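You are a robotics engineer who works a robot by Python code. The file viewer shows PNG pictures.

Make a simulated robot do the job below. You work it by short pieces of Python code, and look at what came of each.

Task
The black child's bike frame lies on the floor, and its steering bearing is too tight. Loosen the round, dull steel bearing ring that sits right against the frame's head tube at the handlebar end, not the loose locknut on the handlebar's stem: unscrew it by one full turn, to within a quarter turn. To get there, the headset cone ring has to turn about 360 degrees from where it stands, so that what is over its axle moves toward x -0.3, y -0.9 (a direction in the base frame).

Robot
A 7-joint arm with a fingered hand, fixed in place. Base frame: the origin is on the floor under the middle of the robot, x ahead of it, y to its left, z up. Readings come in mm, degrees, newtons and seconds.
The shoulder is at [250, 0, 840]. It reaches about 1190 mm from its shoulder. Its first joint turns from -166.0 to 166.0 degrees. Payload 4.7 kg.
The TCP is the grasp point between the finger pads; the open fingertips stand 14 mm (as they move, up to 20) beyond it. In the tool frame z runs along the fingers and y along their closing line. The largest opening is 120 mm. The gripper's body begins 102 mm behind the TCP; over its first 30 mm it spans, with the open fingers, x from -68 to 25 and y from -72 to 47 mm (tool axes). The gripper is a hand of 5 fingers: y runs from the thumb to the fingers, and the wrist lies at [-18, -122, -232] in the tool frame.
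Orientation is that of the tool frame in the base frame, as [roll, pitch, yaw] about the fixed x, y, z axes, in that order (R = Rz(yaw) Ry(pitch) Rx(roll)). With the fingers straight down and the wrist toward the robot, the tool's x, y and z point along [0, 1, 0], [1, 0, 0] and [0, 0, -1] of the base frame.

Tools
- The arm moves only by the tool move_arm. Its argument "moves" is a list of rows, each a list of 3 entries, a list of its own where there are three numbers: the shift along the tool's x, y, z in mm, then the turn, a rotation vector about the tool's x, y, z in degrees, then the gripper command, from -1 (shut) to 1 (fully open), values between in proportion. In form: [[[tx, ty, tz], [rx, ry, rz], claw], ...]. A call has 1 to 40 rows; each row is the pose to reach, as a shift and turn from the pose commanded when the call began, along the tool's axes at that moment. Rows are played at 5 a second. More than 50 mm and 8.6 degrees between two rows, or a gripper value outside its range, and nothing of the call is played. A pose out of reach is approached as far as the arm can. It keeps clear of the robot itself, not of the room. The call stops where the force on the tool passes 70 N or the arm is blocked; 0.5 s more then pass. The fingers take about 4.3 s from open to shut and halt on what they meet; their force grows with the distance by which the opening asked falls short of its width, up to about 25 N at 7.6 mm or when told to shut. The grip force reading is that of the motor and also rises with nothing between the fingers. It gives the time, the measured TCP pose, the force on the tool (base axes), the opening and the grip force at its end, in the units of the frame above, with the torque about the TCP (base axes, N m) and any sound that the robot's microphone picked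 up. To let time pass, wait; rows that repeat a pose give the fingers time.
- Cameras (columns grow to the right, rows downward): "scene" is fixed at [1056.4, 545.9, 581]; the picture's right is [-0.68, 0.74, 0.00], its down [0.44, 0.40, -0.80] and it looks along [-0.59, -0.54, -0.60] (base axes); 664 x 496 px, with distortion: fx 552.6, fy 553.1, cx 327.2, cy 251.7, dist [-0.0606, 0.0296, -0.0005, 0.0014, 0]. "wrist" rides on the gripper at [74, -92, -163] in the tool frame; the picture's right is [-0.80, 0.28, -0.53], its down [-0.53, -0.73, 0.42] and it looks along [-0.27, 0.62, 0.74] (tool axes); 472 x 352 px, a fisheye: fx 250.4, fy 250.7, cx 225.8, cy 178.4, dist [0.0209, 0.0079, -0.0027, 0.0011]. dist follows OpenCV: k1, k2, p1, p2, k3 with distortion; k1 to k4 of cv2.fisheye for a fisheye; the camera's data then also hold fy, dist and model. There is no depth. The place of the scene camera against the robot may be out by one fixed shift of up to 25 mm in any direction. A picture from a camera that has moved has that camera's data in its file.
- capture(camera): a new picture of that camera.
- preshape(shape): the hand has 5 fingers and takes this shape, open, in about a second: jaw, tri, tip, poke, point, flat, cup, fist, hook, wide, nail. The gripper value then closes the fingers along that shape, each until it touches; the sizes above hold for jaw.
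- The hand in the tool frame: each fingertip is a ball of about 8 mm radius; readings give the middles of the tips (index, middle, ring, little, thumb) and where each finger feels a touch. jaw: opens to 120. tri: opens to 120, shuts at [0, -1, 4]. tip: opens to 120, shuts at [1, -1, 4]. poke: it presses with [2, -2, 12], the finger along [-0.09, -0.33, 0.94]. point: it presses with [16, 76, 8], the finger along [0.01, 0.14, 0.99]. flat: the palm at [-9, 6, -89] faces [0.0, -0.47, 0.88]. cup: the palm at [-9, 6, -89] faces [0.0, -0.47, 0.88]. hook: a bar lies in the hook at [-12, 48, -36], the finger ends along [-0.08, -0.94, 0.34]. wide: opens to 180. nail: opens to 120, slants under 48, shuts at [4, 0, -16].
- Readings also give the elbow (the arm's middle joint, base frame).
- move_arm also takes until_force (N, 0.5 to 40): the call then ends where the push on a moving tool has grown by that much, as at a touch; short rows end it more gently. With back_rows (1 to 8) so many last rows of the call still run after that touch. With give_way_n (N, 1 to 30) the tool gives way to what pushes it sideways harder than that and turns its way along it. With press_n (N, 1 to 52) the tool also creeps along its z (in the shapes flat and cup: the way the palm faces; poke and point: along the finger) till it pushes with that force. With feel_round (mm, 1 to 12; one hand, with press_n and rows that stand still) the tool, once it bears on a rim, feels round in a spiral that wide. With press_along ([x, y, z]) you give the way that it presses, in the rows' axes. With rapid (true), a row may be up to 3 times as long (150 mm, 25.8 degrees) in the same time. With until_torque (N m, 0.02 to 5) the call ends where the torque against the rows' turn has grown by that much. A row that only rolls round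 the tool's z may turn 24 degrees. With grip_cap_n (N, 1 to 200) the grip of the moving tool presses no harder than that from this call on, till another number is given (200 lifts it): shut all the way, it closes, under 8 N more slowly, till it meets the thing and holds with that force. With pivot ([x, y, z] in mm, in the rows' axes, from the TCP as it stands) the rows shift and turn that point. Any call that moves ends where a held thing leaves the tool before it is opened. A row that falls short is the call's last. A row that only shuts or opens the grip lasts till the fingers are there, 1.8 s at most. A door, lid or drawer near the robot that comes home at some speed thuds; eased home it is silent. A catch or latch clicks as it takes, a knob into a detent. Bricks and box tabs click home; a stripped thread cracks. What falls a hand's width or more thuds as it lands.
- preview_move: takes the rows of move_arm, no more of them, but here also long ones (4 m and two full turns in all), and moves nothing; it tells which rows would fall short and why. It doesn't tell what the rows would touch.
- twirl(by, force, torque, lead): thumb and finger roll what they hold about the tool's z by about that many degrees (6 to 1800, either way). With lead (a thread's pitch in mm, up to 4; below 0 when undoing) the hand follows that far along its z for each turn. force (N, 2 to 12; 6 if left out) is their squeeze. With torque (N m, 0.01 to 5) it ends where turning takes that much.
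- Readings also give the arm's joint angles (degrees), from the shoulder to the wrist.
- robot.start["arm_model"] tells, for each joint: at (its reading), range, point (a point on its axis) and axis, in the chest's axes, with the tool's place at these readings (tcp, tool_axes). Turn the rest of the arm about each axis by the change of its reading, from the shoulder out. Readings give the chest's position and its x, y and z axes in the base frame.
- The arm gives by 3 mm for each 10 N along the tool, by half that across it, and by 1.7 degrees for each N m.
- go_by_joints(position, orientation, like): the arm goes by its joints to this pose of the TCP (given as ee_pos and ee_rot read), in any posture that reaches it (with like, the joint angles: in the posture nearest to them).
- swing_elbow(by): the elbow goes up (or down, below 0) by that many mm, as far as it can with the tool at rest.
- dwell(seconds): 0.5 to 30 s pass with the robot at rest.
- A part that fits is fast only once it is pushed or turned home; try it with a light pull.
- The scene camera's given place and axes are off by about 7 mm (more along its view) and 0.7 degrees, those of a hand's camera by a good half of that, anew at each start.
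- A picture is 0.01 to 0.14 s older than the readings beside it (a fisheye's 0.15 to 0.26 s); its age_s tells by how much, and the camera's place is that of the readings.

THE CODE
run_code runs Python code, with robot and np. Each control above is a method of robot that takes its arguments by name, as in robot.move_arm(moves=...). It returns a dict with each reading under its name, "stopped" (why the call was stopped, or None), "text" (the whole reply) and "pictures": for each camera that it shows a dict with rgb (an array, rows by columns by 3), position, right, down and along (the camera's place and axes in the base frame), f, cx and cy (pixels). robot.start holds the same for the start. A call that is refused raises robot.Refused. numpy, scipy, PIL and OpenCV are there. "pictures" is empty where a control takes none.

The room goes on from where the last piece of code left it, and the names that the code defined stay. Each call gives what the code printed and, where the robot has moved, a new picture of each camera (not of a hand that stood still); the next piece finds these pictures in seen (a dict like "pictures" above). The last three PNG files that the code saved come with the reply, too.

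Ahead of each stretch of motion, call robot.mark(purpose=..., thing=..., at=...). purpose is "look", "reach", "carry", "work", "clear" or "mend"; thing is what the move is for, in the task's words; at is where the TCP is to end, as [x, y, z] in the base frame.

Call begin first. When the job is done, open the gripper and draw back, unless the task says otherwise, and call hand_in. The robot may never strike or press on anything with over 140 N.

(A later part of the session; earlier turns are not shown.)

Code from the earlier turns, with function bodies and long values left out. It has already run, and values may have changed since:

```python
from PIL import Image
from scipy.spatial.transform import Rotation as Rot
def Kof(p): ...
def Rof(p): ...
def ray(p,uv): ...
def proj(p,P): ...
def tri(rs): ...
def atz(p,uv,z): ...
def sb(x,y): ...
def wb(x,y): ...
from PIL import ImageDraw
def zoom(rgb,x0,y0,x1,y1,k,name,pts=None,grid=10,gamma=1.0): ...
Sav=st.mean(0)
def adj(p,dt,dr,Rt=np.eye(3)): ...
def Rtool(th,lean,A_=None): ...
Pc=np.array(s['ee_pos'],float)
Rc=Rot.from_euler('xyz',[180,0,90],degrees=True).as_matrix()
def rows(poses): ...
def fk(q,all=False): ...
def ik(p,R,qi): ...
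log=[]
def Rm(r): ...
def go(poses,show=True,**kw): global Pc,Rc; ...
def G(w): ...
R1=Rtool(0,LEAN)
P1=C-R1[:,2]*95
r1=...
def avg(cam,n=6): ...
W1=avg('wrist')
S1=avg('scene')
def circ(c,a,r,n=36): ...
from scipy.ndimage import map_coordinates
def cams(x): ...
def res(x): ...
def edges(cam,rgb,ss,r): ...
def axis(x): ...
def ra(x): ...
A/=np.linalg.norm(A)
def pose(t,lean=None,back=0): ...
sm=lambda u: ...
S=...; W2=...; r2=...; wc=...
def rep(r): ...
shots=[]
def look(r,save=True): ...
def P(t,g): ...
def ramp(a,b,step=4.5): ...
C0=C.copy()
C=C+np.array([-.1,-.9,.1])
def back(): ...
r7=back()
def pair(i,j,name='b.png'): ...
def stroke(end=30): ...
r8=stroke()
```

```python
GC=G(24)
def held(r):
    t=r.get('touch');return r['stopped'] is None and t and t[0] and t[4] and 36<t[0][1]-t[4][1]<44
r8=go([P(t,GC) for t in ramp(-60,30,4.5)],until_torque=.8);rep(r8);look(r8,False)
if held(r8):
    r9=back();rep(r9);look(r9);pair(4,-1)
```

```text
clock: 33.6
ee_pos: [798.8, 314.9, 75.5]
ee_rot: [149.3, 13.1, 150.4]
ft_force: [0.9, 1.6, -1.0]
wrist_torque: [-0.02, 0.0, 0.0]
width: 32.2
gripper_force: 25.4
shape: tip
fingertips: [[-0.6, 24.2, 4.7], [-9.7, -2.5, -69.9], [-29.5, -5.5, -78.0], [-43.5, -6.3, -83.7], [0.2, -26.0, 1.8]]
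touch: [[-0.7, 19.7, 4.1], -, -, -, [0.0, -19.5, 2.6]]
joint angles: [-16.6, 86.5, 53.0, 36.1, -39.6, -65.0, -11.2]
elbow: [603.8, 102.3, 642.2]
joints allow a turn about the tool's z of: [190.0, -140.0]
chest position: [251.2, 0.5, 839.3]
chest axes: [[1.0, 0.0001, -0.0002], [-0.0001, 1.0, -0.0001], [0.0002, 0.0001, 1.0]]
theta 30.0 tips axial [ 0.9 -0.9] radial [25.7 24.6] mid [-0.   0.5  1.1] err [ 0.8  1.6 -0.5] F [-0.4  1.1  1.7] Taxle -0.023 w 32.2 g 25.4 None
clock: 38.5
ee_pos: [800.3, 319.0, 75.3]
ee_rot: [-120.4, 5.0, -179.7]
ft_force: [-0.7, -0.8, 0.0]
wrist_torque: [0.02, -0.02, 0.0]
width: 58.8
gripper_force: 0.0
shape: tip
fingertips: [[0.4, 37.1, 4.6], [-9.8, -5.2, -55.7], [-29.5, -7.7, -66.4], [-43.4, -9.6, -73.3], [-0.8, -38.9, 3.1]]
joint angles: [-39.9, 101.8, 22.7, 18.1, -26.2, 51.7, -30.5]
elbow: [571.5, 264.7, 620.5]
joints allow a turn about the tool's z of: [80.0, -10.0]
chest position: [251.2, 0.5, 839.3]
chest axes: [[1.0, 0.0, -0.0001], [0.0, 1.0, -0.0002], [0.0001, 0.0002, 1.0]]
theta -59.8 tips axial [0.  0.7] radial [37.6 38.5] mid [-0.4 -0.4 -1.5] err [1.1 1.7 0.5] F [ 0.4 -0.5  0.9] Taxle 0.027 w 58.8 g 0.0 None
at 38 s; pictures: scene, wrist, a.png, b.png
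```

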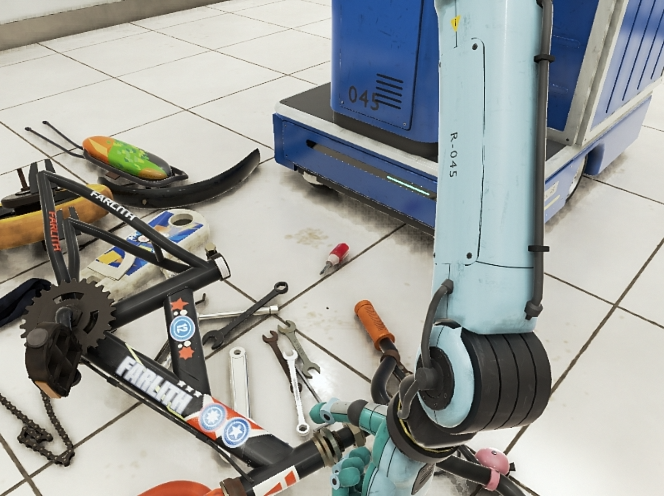

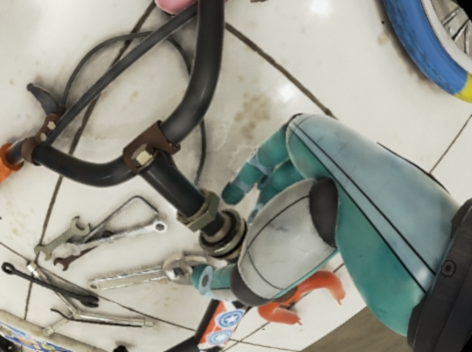

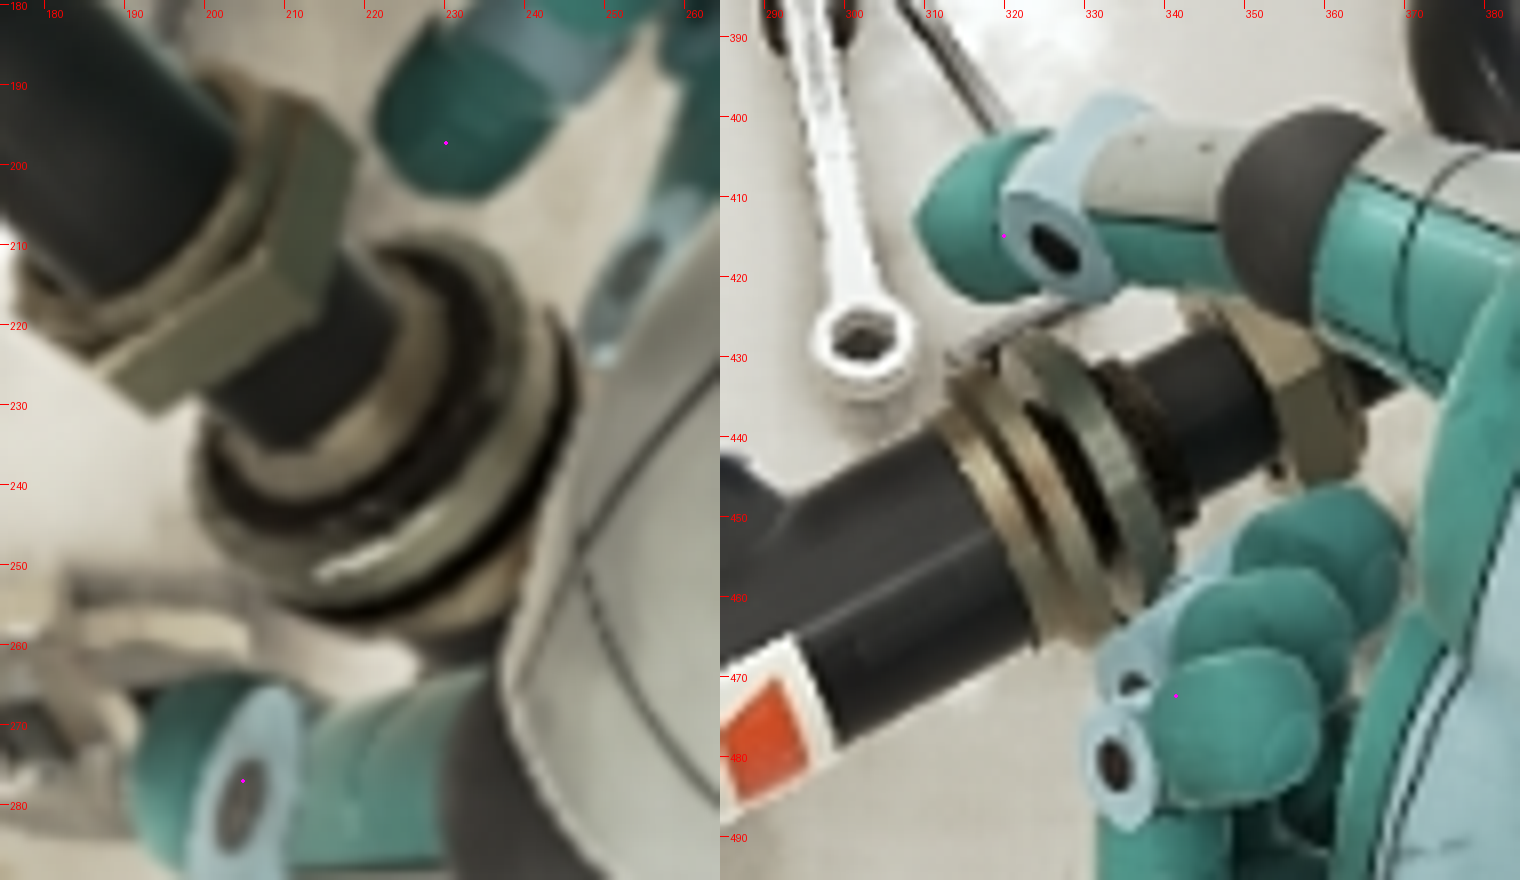

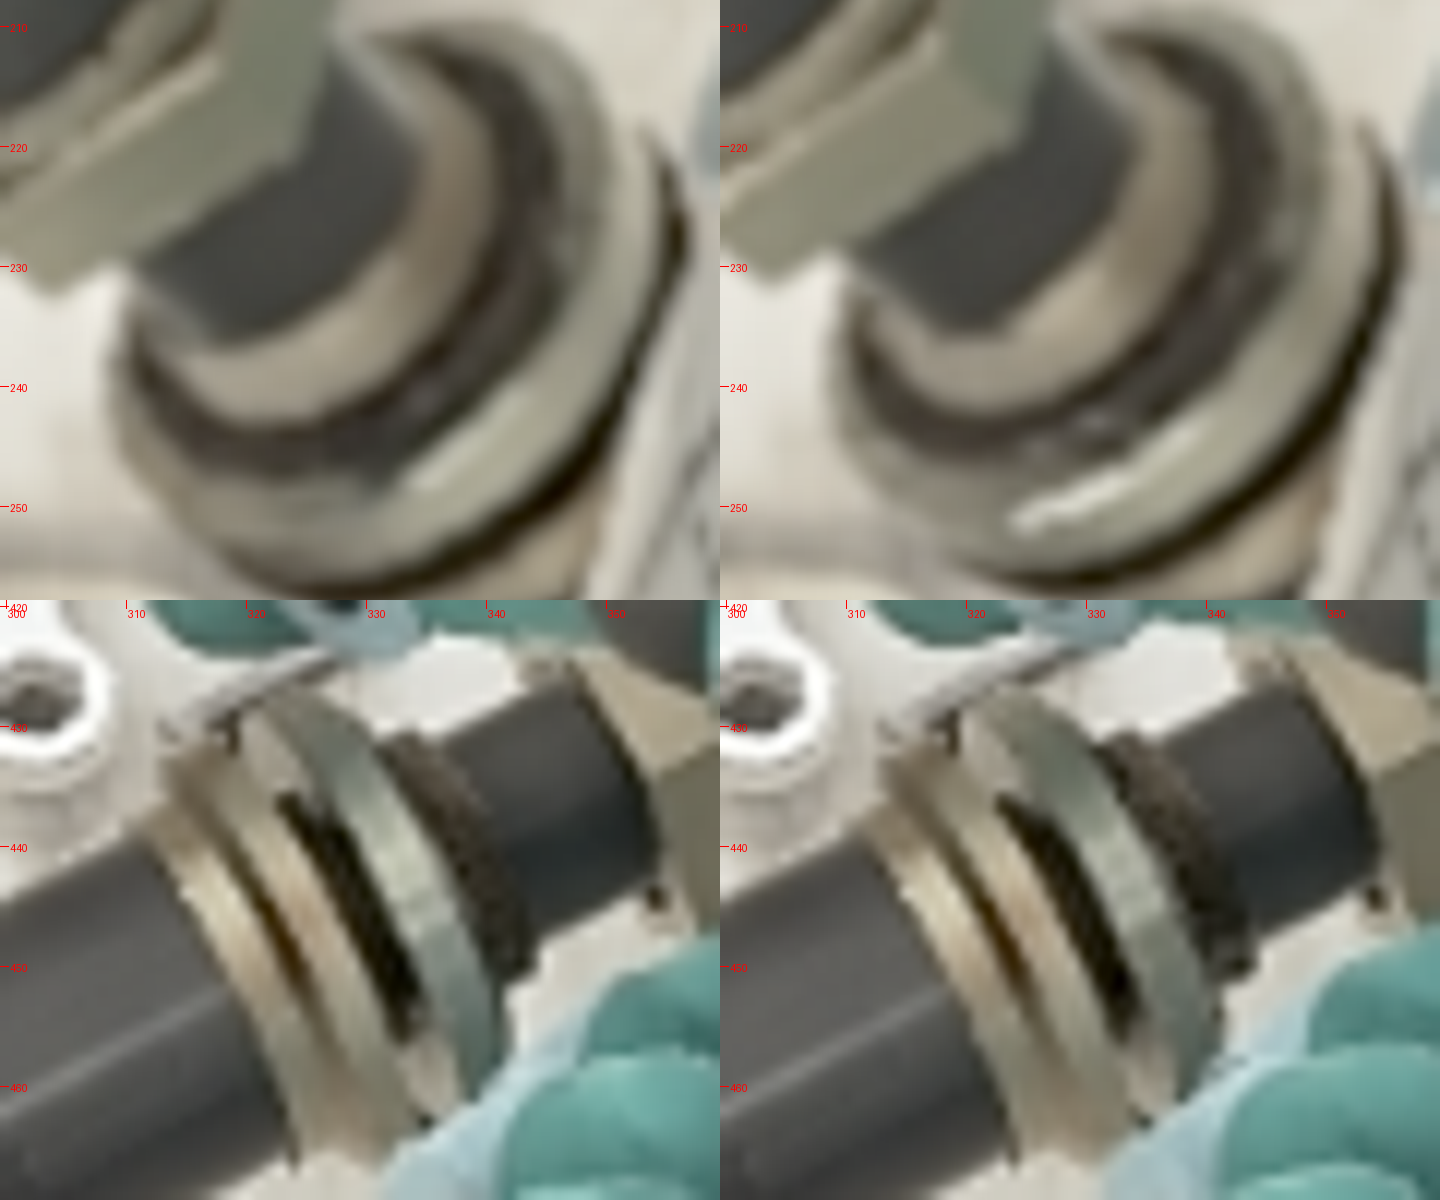

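```python
def stroke(end=30):
    ps=[(Pc,Rc,GC)]+[P(t,GC) for t in ramp(-60,end,4.5)]
    pv=robot.preview_move(moves=rows(ps))['text'];assert 'every row' in pv,pv
    robot.mark(purpose='work',thing='bearing ring',at=ps[-1][0].tolist())
    ra_=go(ps[:1],show=False);rep(ra_);print(ra_.get('touch'))
    assert held(ra_)
    return go(ps[1:],until_torque=.8)
r10=stroke();rep(r10);look(r10,False)
assert held(r10)
r11=back();rep(r11);look(r11,False);pair(7,-1)
r12=stroke(31);rep(r12);look(r12)
```

```text
theta -59.8 tips axial [-2.   0.7] radial [26.  24.3] mid [ 0.7  0.9 -0.5] err [2.  1.  0.3] F [-1.8  1.  -2.1] Taxle 0.033 w 34.2 g 24.9 None
[[3.3, 20.0, 5.0], None, None, None, [1.0, -19.3, 3.1]]
clock: 45.1
ee_pos: [799.9, 313.3, 77.1]
ee_rot: [149.6, 13.1, 150.1]
ft_force: [3.6, -3.5, 1.7]
wrist_torque: [-0.05, 0.04, -0.08]
width: 32.8
gripper_force: 24.6
shape: tip
fingertips: [[3.5, 23.8, 4.7], [-10.2, -2.9, -69.6], [-30.4, -4.4, -78.4], [-43.6, -7.5, -83.8], [3.8, -25.6, 3.0]]
touch: [[4.1, 19.0, 5.1], -, -, -, [2.9, -20.0, 2.8]]
joint angles: [-16.5, 87.6, 48.3, 41.5, -38.8, -66.1, -12.5]
elbow: [617.4, 110.0, 647.0]
joints allow a turn about the tool's z of: [190.0, -140.0]
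chest position: [251.2, 0.4, 839.3]
chest axes: [[1.0, 0.0, -0.0001], [0.0, 1.0, -0.0001], [0.0001, 0.0001, 1.0]]
theta 29.7 tips axial [-1.4 -2.5] radial [25.1 24.4] mid [1.9 0.3 1. ] err [1.9 0.  1.1] F [-4.3 -0.8 -3. ] Taxle -0.045 w 32.8 g 24.6 None
clock: 50.7
ee_pos: [799.6, 317.8, 75.1]
ee_rot: [-119.9, 5.1, -179.3]
ft_force: [0.5, 1.4, -0.3]
wrist_torque: [-0.03, -0.02, -0.01]
width: 57.5
gripper_force: 0.1
shape: tip
fingertips: [[0.2, 37.2, 4.3], [-9.6, -3.7, -57.3], [-28.3, -8.0, -66.0], [-43.8, -10.2, -73.4], [0.3, -38.3, 3.3]]
joint angles: [-40.0, 102.3, 23.4, 16.1, -26.4, 52.8, -30.8]
elbow: [562.5, 265.1, 609.7]
joints allow a turn about the tool's z of: [80.0, -10.0]
chest position: [251.2, 0.5, 839.3]
chest axes: [[1.0, 0.0, -0.0001], [0.0, 1.0, -0.0002], [0.0001, 0.0002, 1.0]]
theta -60.3 tips axial [-0.1 -0.5] radial [37.2 38.3] mid [ 0.3 -0.5 -0.1] err [0.4 0.5 0.3] F [-0.1  1.  -1.1] Taxle -0.025 w 57.5 g 0.1 None
theta -60.2 tips axial [-1.5 -0.3] radial [24.2 26.4] mid [ 0.9 -1.1 -0. ] err [0.7 0.2 1.3] F [-0.8  0.7  0.9] Taxle 0.024 w 34.2 g 24.7 None
[[2.3, 20.3, 5.1], None, None, None, [-0.2, -19.3, 1.8]]
clock: 57.4
ee_pos: [799.5, 313.6, 75.0]
ee_rot: [148.3, 12.8, 149.9]
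ft_force: [4.4, -1.5, 0.8]
wrist_torque: [-0.03, -0.01, 0.01]
width: 33.0
gripper_force: 25.2
shape: tip
fingertips: [[2.6, 24.1, 5.3], [-10.2, -3.0, -69.2], [-30.6, -5.0, -78.1], [-44.5, -5.6, -83.6], [1.9, -26.9, 3.8]]
touch: [[1.9, 19.8, 5.0], -, -, -, [1.3, -20.0, 3.0]]
joint angles: [-16.3, 88.9, 46.7, 42.3, -39.2, -67.7, -12.3]
elbow: [619.7, 107.6, 637.1]
joints allow a turn about the tool's z of: [190.0, -140.0]
chest position: [251.2, 0.4, 839.3]
chest axes: [[1.0, -0.0002, -0.0001], [0.0002, 1.0, -0.0001], [0.0001, 0.0001, 1.0]]
theta 31.0 tips axial [-0.6 -0.6] radial [24.7 26.7] mid [ 0.6 -1.1  3.1] err [ 1.5  0.4 -0.9] F [-4.5  0.6 -1.1] Taxle -0.027 w 33.0 g 25.2 None
at 57 s; pictures: scene, wrist, b.png, a.png
```

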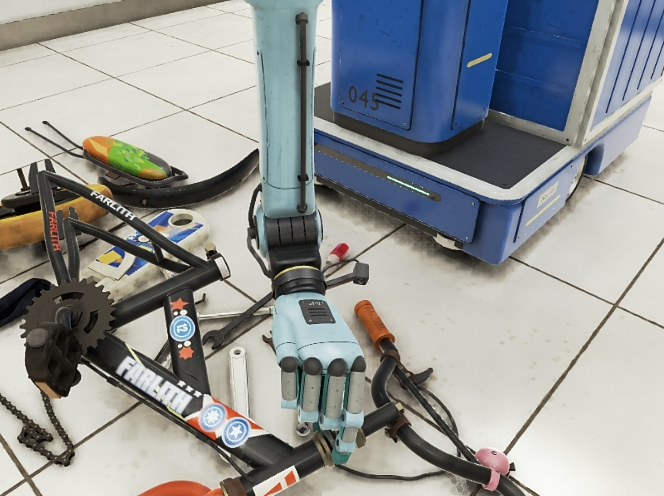

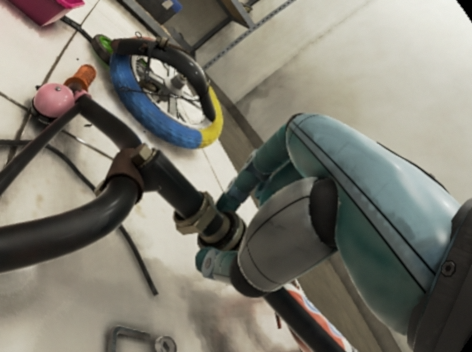

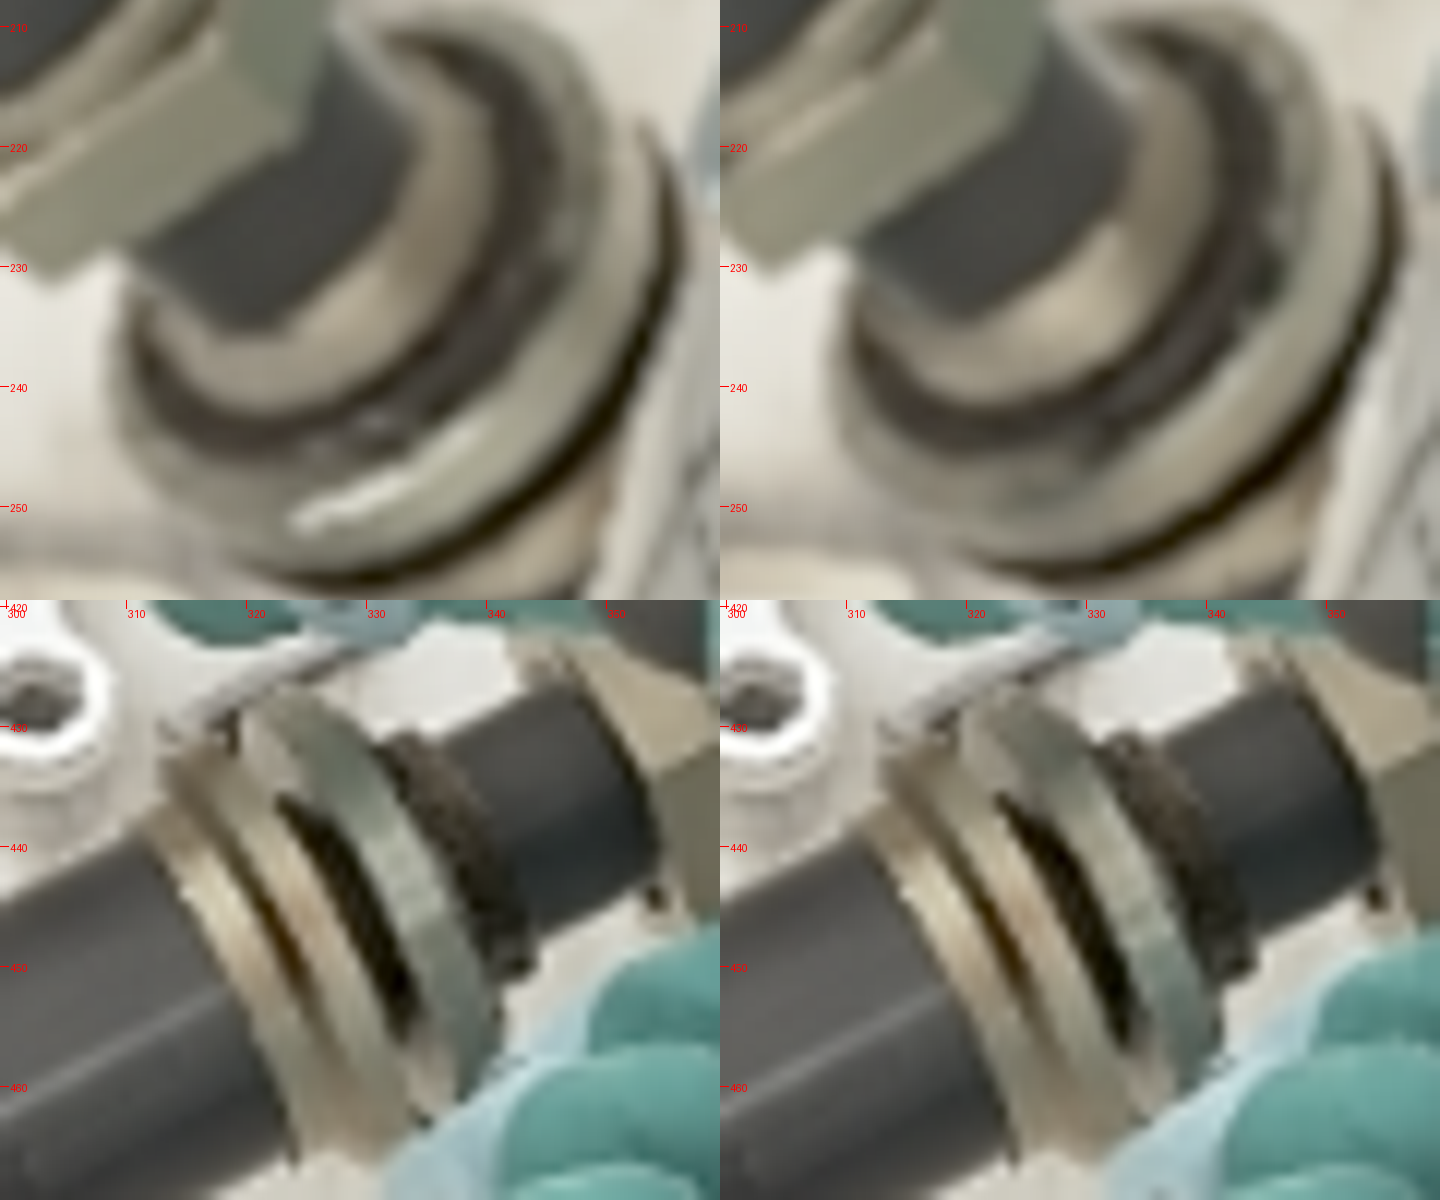

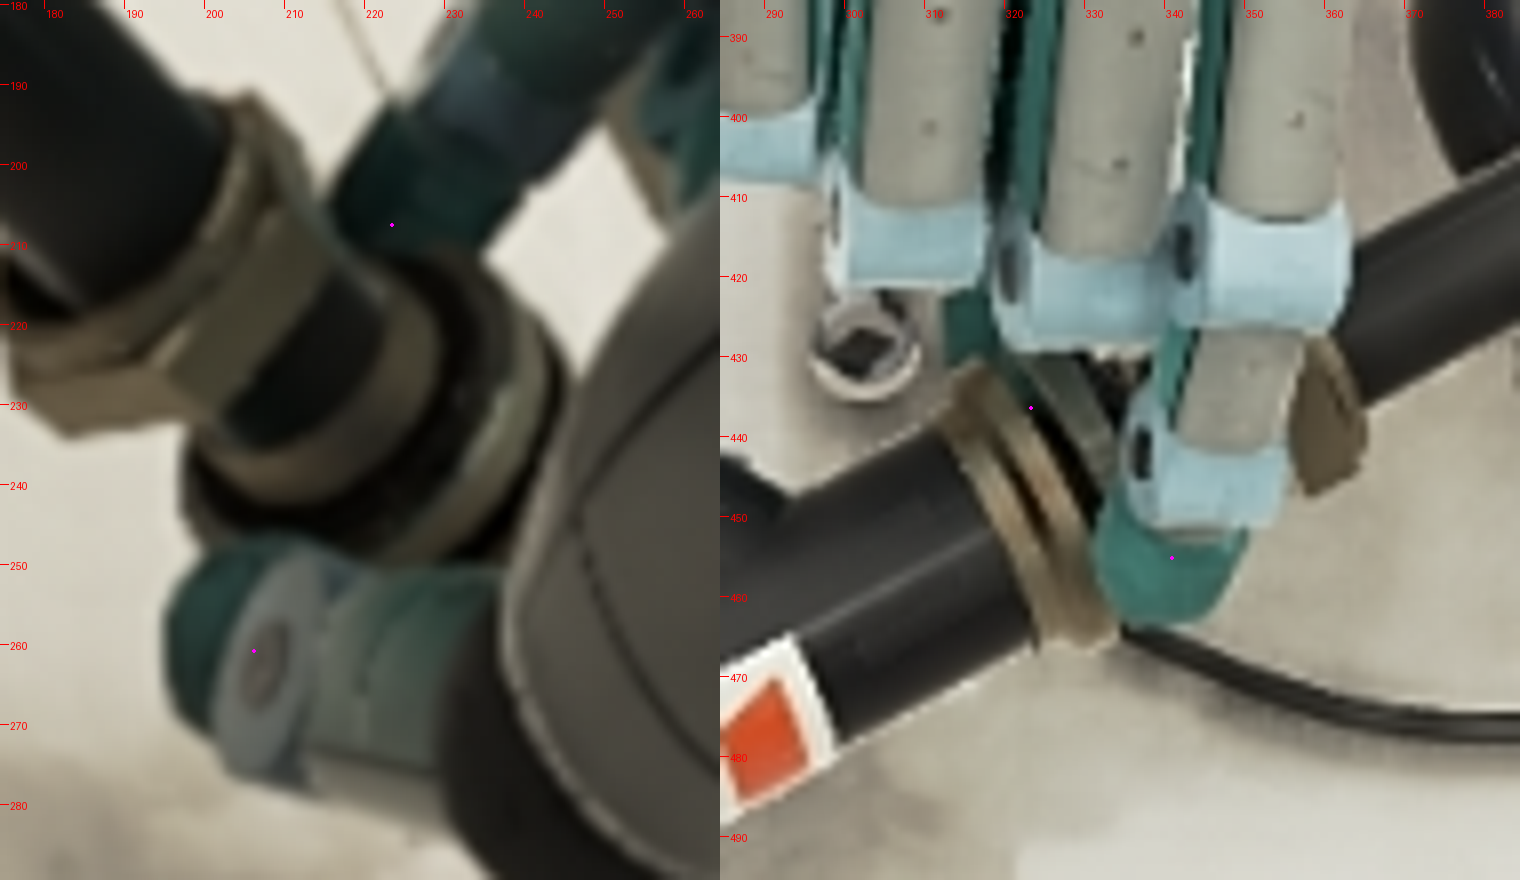

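```python
p0,Rr=pose(0,back=91);dp=P1-p0;dR=Rot.from_matrix(R1@Rr.T).as_rotvec()
ps=[(Pc,Rc,G(60))];N=11
for i in range(1,N+1):
    u=i/N;k=sm((u-.4)/.6)
    p,R=pose(31*(1-sm(u)),back=91*sm(u))
    ps.append((p+k*dp,Rot.from_rotvec(k*dR).as_matrix()@R,G(66)))
pv=robot.preview_move(moves=rows(ps))['text'];assert 'every row' in pv,pv
Pend=P1+np.array([-35,-10,110])
robot.mark(purpose='clear',thing='bearing ring',at=Pend.tolist())
r13=go(ps)
W3=avg('wrist');S3=avg('scene')
I=Image.new('RGB',(1440,1320))
for n,(w,sc) in enumerate(((W1,S1),(W3,S3))):
    I.paste(zoom(w['rgb'],150,222,210,277,12,None,gamma=.7),(720*n,0))
    I.paste(zoom(sc['rgb'],305,415,365,470,12,None),(720*n,660))
I.save('a.png')
```

```text
clock: 62.1
ee_pos: [780.6, 322.3, 164.4]
ee_rot: [-179.9, 13.9, 160.6]
ft_force: [0.3, -0.2, -0.1]
wrist_torque: [-0.01, 0.0, 0.02]
width: 65.5
gripper_force: 0.0
shape: tip
fingertips: [[-0.2, 40.3, 4.8], [-10.4, -3.6, -56.3], [-30.6, -7.6, -66.3], [-43.0, -10.0, -74.5], [0.2, -42.6, 3.0]]
joint angles: [-25.8, 62.2, 50.0, 62.8, -30.3, -34.7, -18.5]
elbow: [628.9, 185.5, 821.1]
joints allow a turn about the tool's z of: [200.0, -100.0]
chest position: [251.2, 0.5, 839.3]
chest axes: [[1.0, 0.0, -0.0001], [0.0, 1.0, -0.0001], [0.0001, 0.0001, 1.0]]
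at 62 s; pictures: scene, wrist, a.png
```

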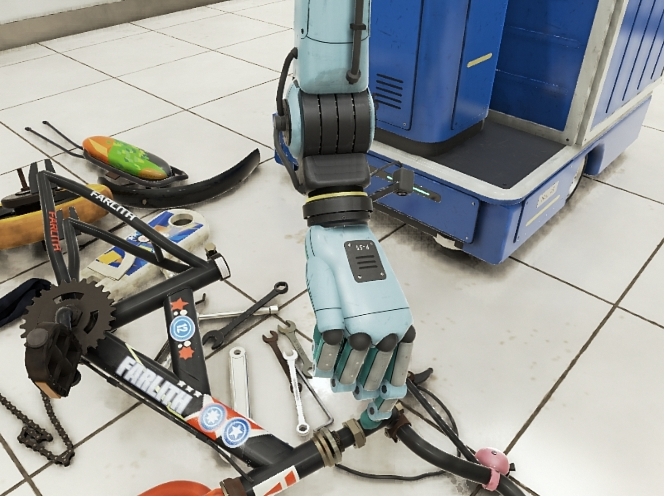

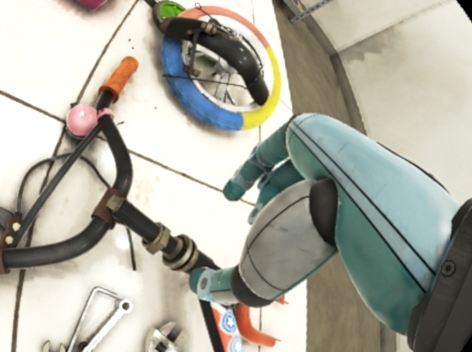

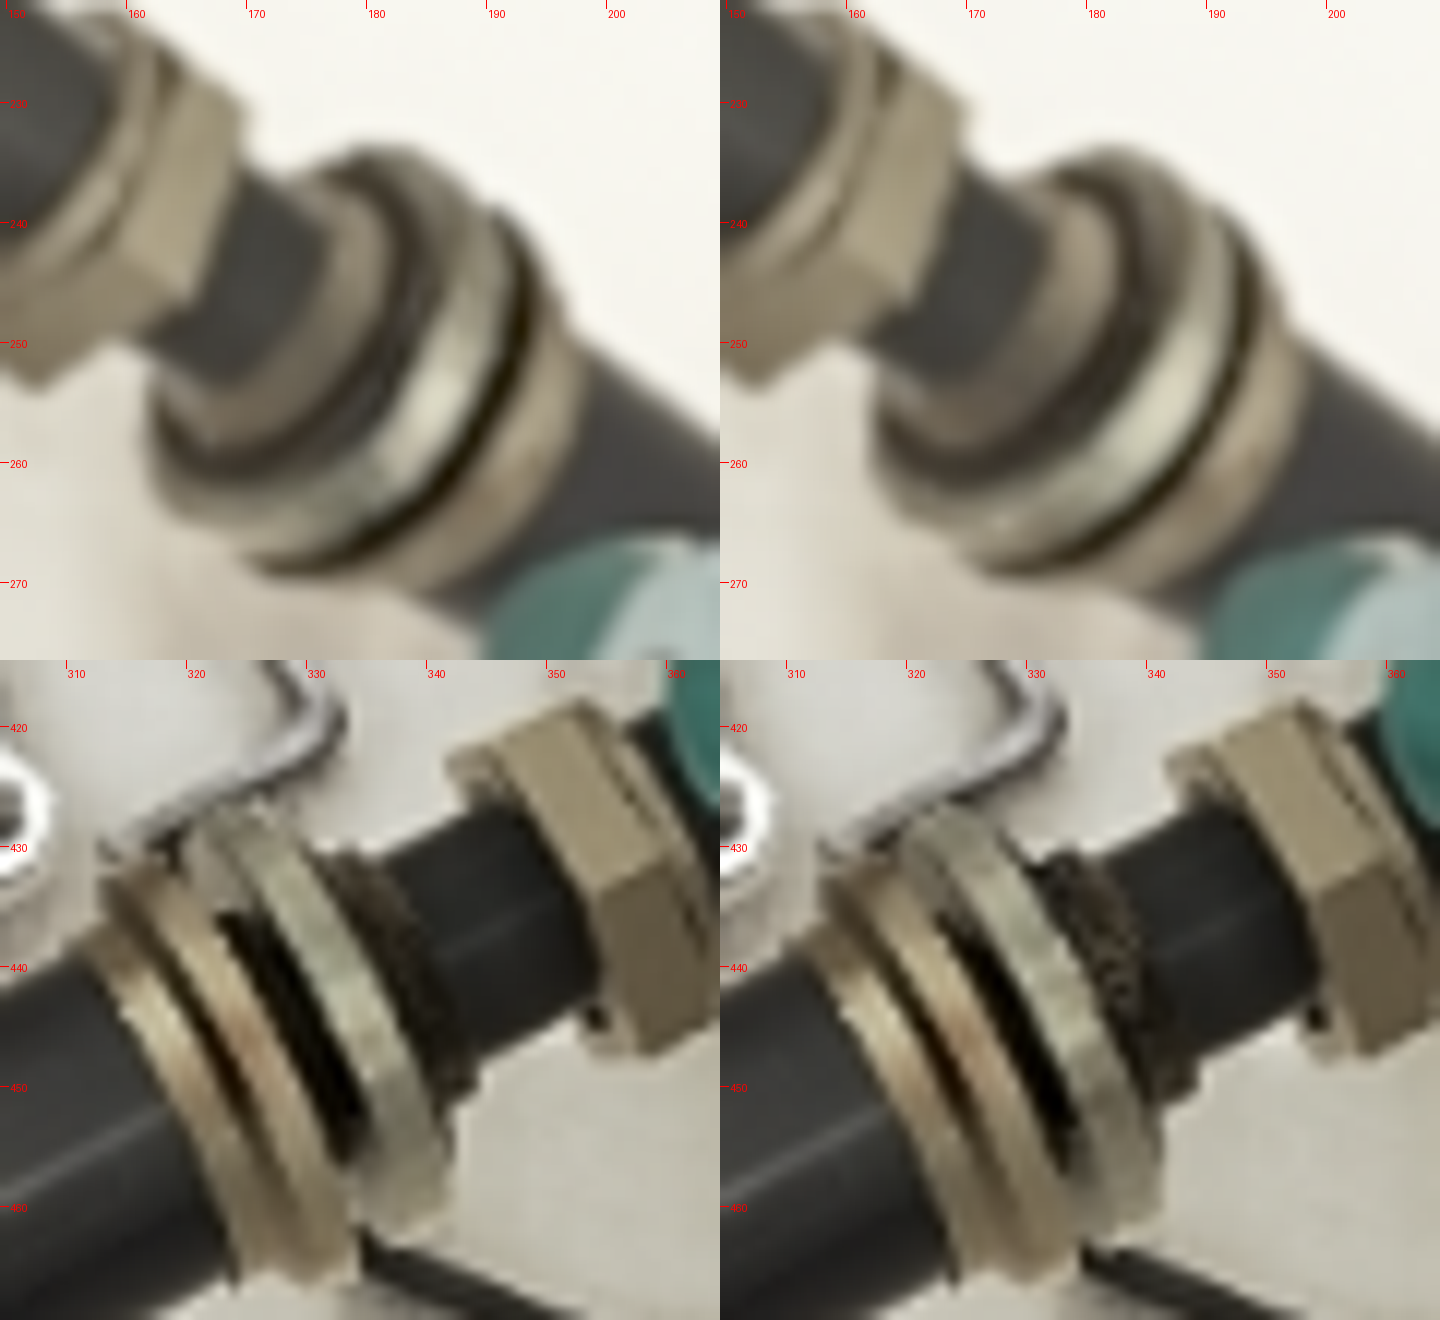

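```python
U=np.cross(A,[0,0,1.]);U/=np.linalg.norm(U);V=np.cross(U,A)   # phi from V (top) toward U (stated direction)
print(U,V)
def unwrap(cam,rgb,phis,ss,r,c=C0):
    ph=np.radians(phis)[None,:,None];s_=np.array(ss)[:,None,None];r=np.broadcast_to(r,len(ss))[:,None,None]
    X=c+s_*A+r*(np.cos(ph)*V+np.sin(ph)*U);uv=proj(cam,X.reshape(-1,3))
    return np.stack([map_coordinates(np.asarray(rgb,float)[...,k],[uv[:,1],uv[:,0]],order=3,mode='nearest') for k in range(3)],-1).reshape(len(ss),len(phis),3)
seq=[('start',Sav),('0 hover',S1['rgb']),('0',shots[0][2]['rgb']),('90',shots[4][2]['rgb']),('180',shots[7][2]['rgb']),('270',shots[9][2]['rgb']),('360 hover',S3['rgb'])]
phis=np.arange(-100,40,.25);ss=np.arange(-8,12,.125)
out=[]
for n,im in seq:
    u=unwrap(S,im,phis,ss,20.7);out.append(u)
    res_=[]
    for lo,hi in((-70,-45),(-45,-20),(-20,5)):
        pr=u[:,(phis>lo)&(phis<hi)].mean((1,2));d=np.gradient(pr)
        def cen(a,b,sg):
            k=(ss>a)&(ss<b);w=np.clip(sg*d[k],0,None)**2;return (ss[k]*w).sum()/w.sum()
        res_.append([cen(-5,0,1),cen(0,5,-1),cen(5,9,1)])
    print(n,np.array(res_).T.round(2).tolist())
Image.fromarray(np.clip(np.vstack(out)*1.3,0,255).astype(np.uint8)).resize((1120,1120)).save('a.png')
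seqw=[(W1,r1),(W3,r13),(W2,r2)]+[(shots[k][1],shots[k][0]) for k in (0,4,7,9)]
phis=np.arange(-120,110,.25)
out=[unwrap(wc(w,r),w['rgb'],phis,np.arange(-22,10,.2),20.7) for w,r in seqw]
Image.fromarray((255*(np.clip(np.vstack(out),0,255)/255)**.7).astype(np.uint8)).save('b.png')
```

```text
[-0.319 -0.948  0.   ] [ 0.099 -0.033  0.994]
start [[-1.84, -1.94, -1.9], [3.35, 3.47, 3.36], [8.16, 8.18, 8.19]]
0 hover [[-1.84, -1.93, -1.92], [3.37, 3.46, 3.36], [8.15, 8.19, 8.19]]
0 [[-1.86, -1.98, -1.99], [3.5, 3.54, 3.44], [8.12, 8.19, 8.18]]
90 [[-1.56, -1.91, -1.81], [3.76, 3.73, 3.45], [8.13, 8.2, 8.24]]
180 [[-1.63, -1.65, -1.54], [4.22, 4.02, 3.91], [8.15, 8.22, 8.25]]
270 [[-1.32, -1.37, -1.29], [4.34, 4.07, 3.93], [8.12, 8.22, 8.21]]
360 hover [[-1.01, -1.02, -1.04], [4.34, 4.37, 4.34], [8.18, 8.22, 8.2]]
at 62 s; pictures: a.png, b.png
```

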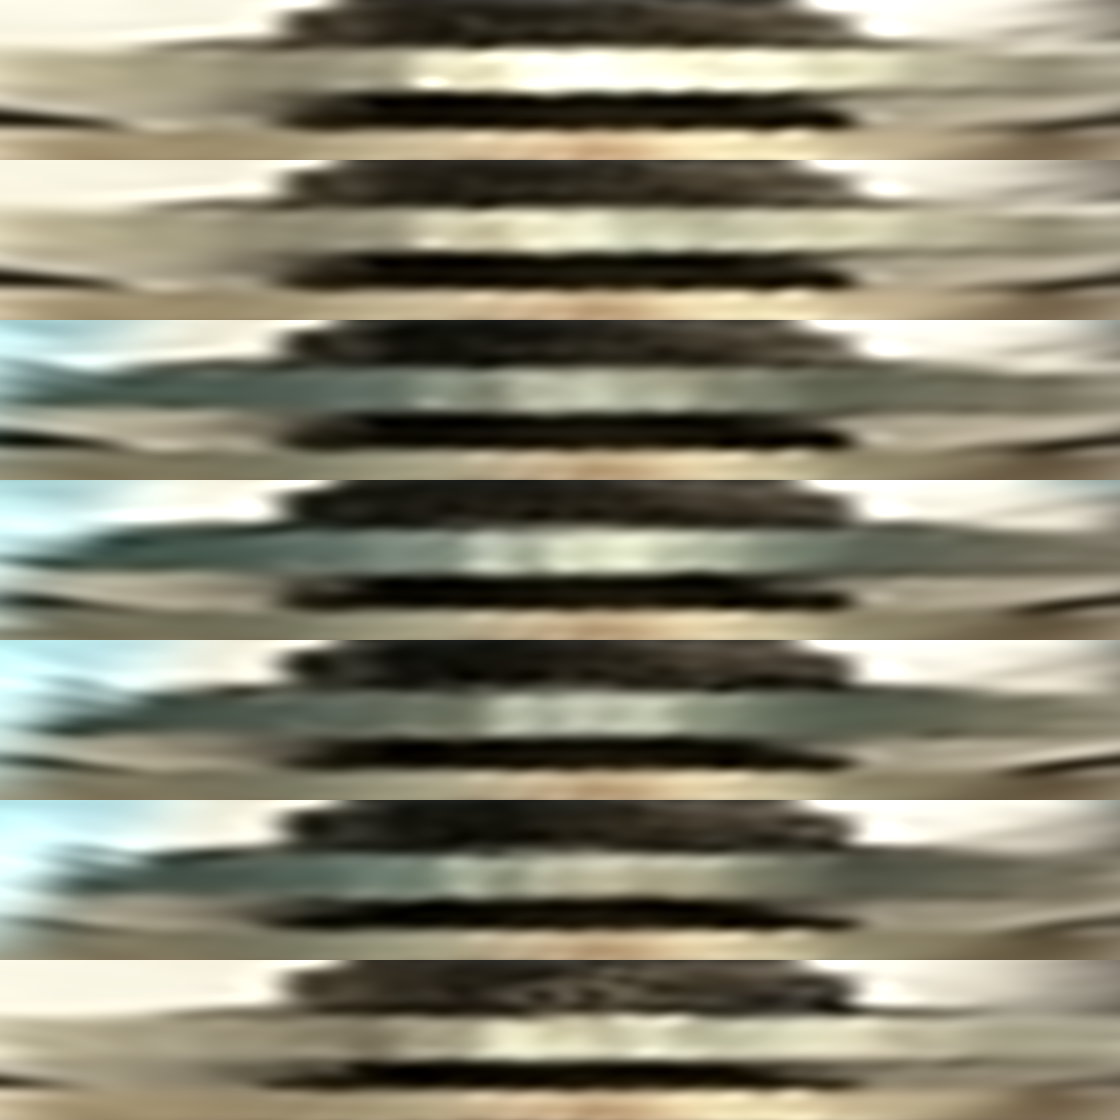

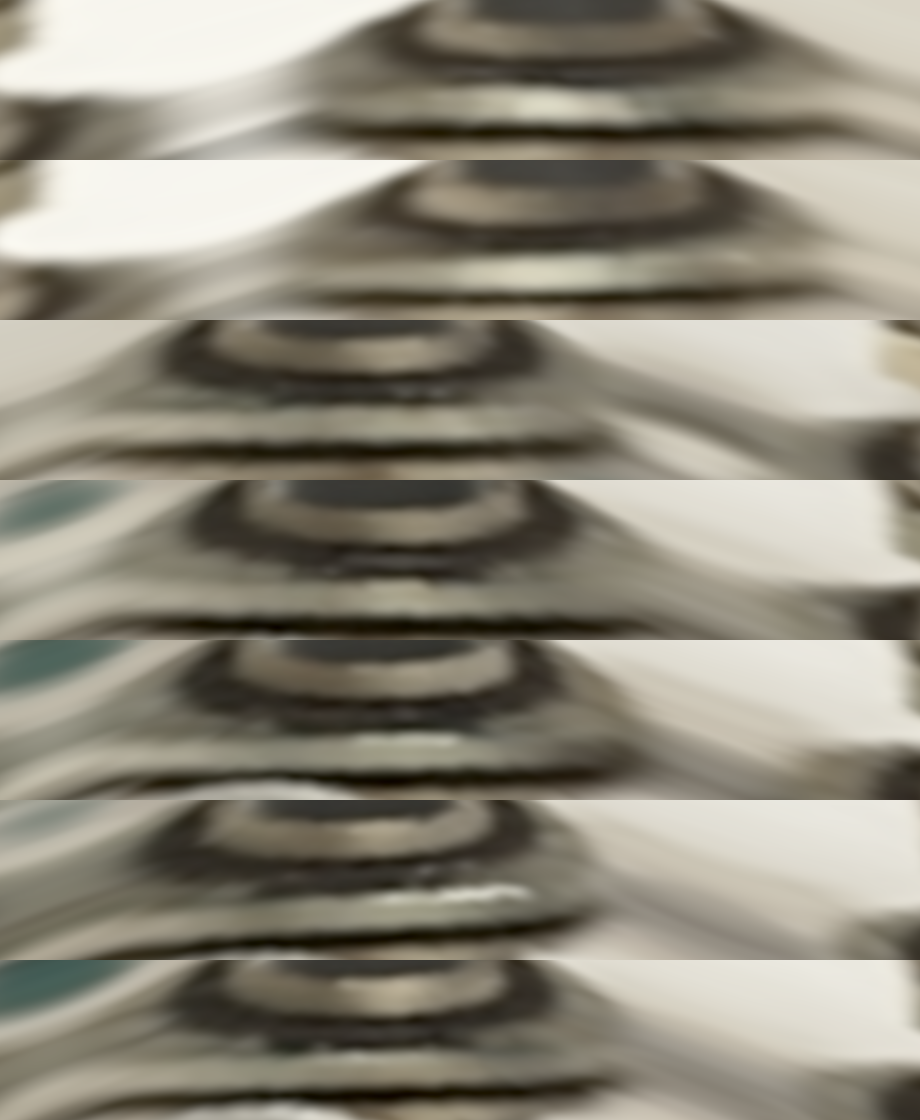

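```python
phis=np.arange(-55,-5,.25);ss=np.arange(-8,12,.05)
for n,im in seq:
    u=unwrap(S,im,phis,ss,20.7);o_=[]
    for gam in (1,2.2):
        pr=((np.clip(u,0,255)/255)**gam).mean((1,2));d=np.gradient(pr)
        for c0,sg in((-1.5,1),(3.9,-1),(8.2,1)):
            for it in range(8):
                k=abs(ss-c0)<1.8;w=np.clip(sg*d[k],0,None);c0=(ss[k]*w).sum()/w.sum()
            o_.append(c0)
    print(n,np.round(o_,2),'mid',round((o_[0]+o_[1])/2,3),round((o_[3]+o_[4])/2,3))
def face(cam,rgb,s_,rot,k=9,Rr=23):
    g=np.arange(-Rr,Rr,1/k);xx,yy=np.meshgrid(g,-g);a=np.radians(rot)
    v=np.cos(a)*V+np.sin(a)*U;u=np.cos(a)*U-np.sin(a)*V
    X=C0+s_*A+xx[...,None]*u+yy[...,None]*v;uv=proj(cam,X.reshape(-1,3))
    return np.stack([map_coordinates(np.asarray(rgb,float)[...,c],[uv[:,1],uv[:,0]],order=3) for c in range(3)],-1).reshape(len(g),len(g),3)
I=Image.new('RGB',(1500,1260))
allw=[('W1 0',W1,r1),('W2 0',W2,r2)]+[('%d %s'%(k,n),shots[k][1],shots[k][0]) for k,n in ((0,'0'),(2,'25h'),(3,'90h'),(4,'90'),(6,'180h'),(7,'180'),(8,'270h'),(9,'270'),(10,'360h'))]+[('W3 360',W3,r13)]
for i,(n,w,r) in enumerate(allw):
    cam=wc(w,r);u,v=proj(cam,C0)[0];h=6000/np.linalg.norm(cam['position']-C0)
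    a=w['rgb'];cr=a[int(v-h*.6):int(v+h*.6),int(u-h*.6):int(u+h*.6)]
    a=(255*np.clip(a/np.percentile(cr,97),0,1)**.8).astype(np.uint8)
    T=Image.fromarray(a).resize((375,375),Image.BICUBIC,box=(u-h,v-h,u+h,v+h));d=cam['position']-C0
    I.paste(T,(375*(i%4),420*(i//4)+20));ImageDraw.Draw(I).text((375*(i%4)+5,420*(i//4)+5),n+'  cam %.0f'%np.degrees(np.arctan2(d@U,d@V)))
I.save('a.png')
I=Image.new('RGB',(1440,1344))
for i,(n,im) in enumerate(seq[1:]):
    I.paste(zoom(im,316,423,346,465,16,None,gamma=.55),(480*(i%3),672*(i//3)))
I.save('b.png')
```

```text
start [-1.96  3.44  8.23 -1.69  3.13  8.51] mid 0.74 0.72
0 hover [-1.96  3.44  8.23 -1.7   3.12  8.5 ] mid 0.739 0.71
0 [-2.02  3.5   8.22 -1.76  3.19  8.51] mid 0.741 0.715
90 [-1.9   3.7   8.22 -1.6   3.38  8.51] mid 0.899 0.887
180 [-1.63  4.08  8.23 -1.32  3.74  8.51] mid 1.224 1.208
270 [-1.33  4.25  8.23 -1.07  3.93  8.51] mid 1.461 1.431
360 hover [-1.    4.53  8.19 -0.82  4.21  8.5 ] mid 1.762 1.693
at 62 s; pictures: a.png, b.png
```

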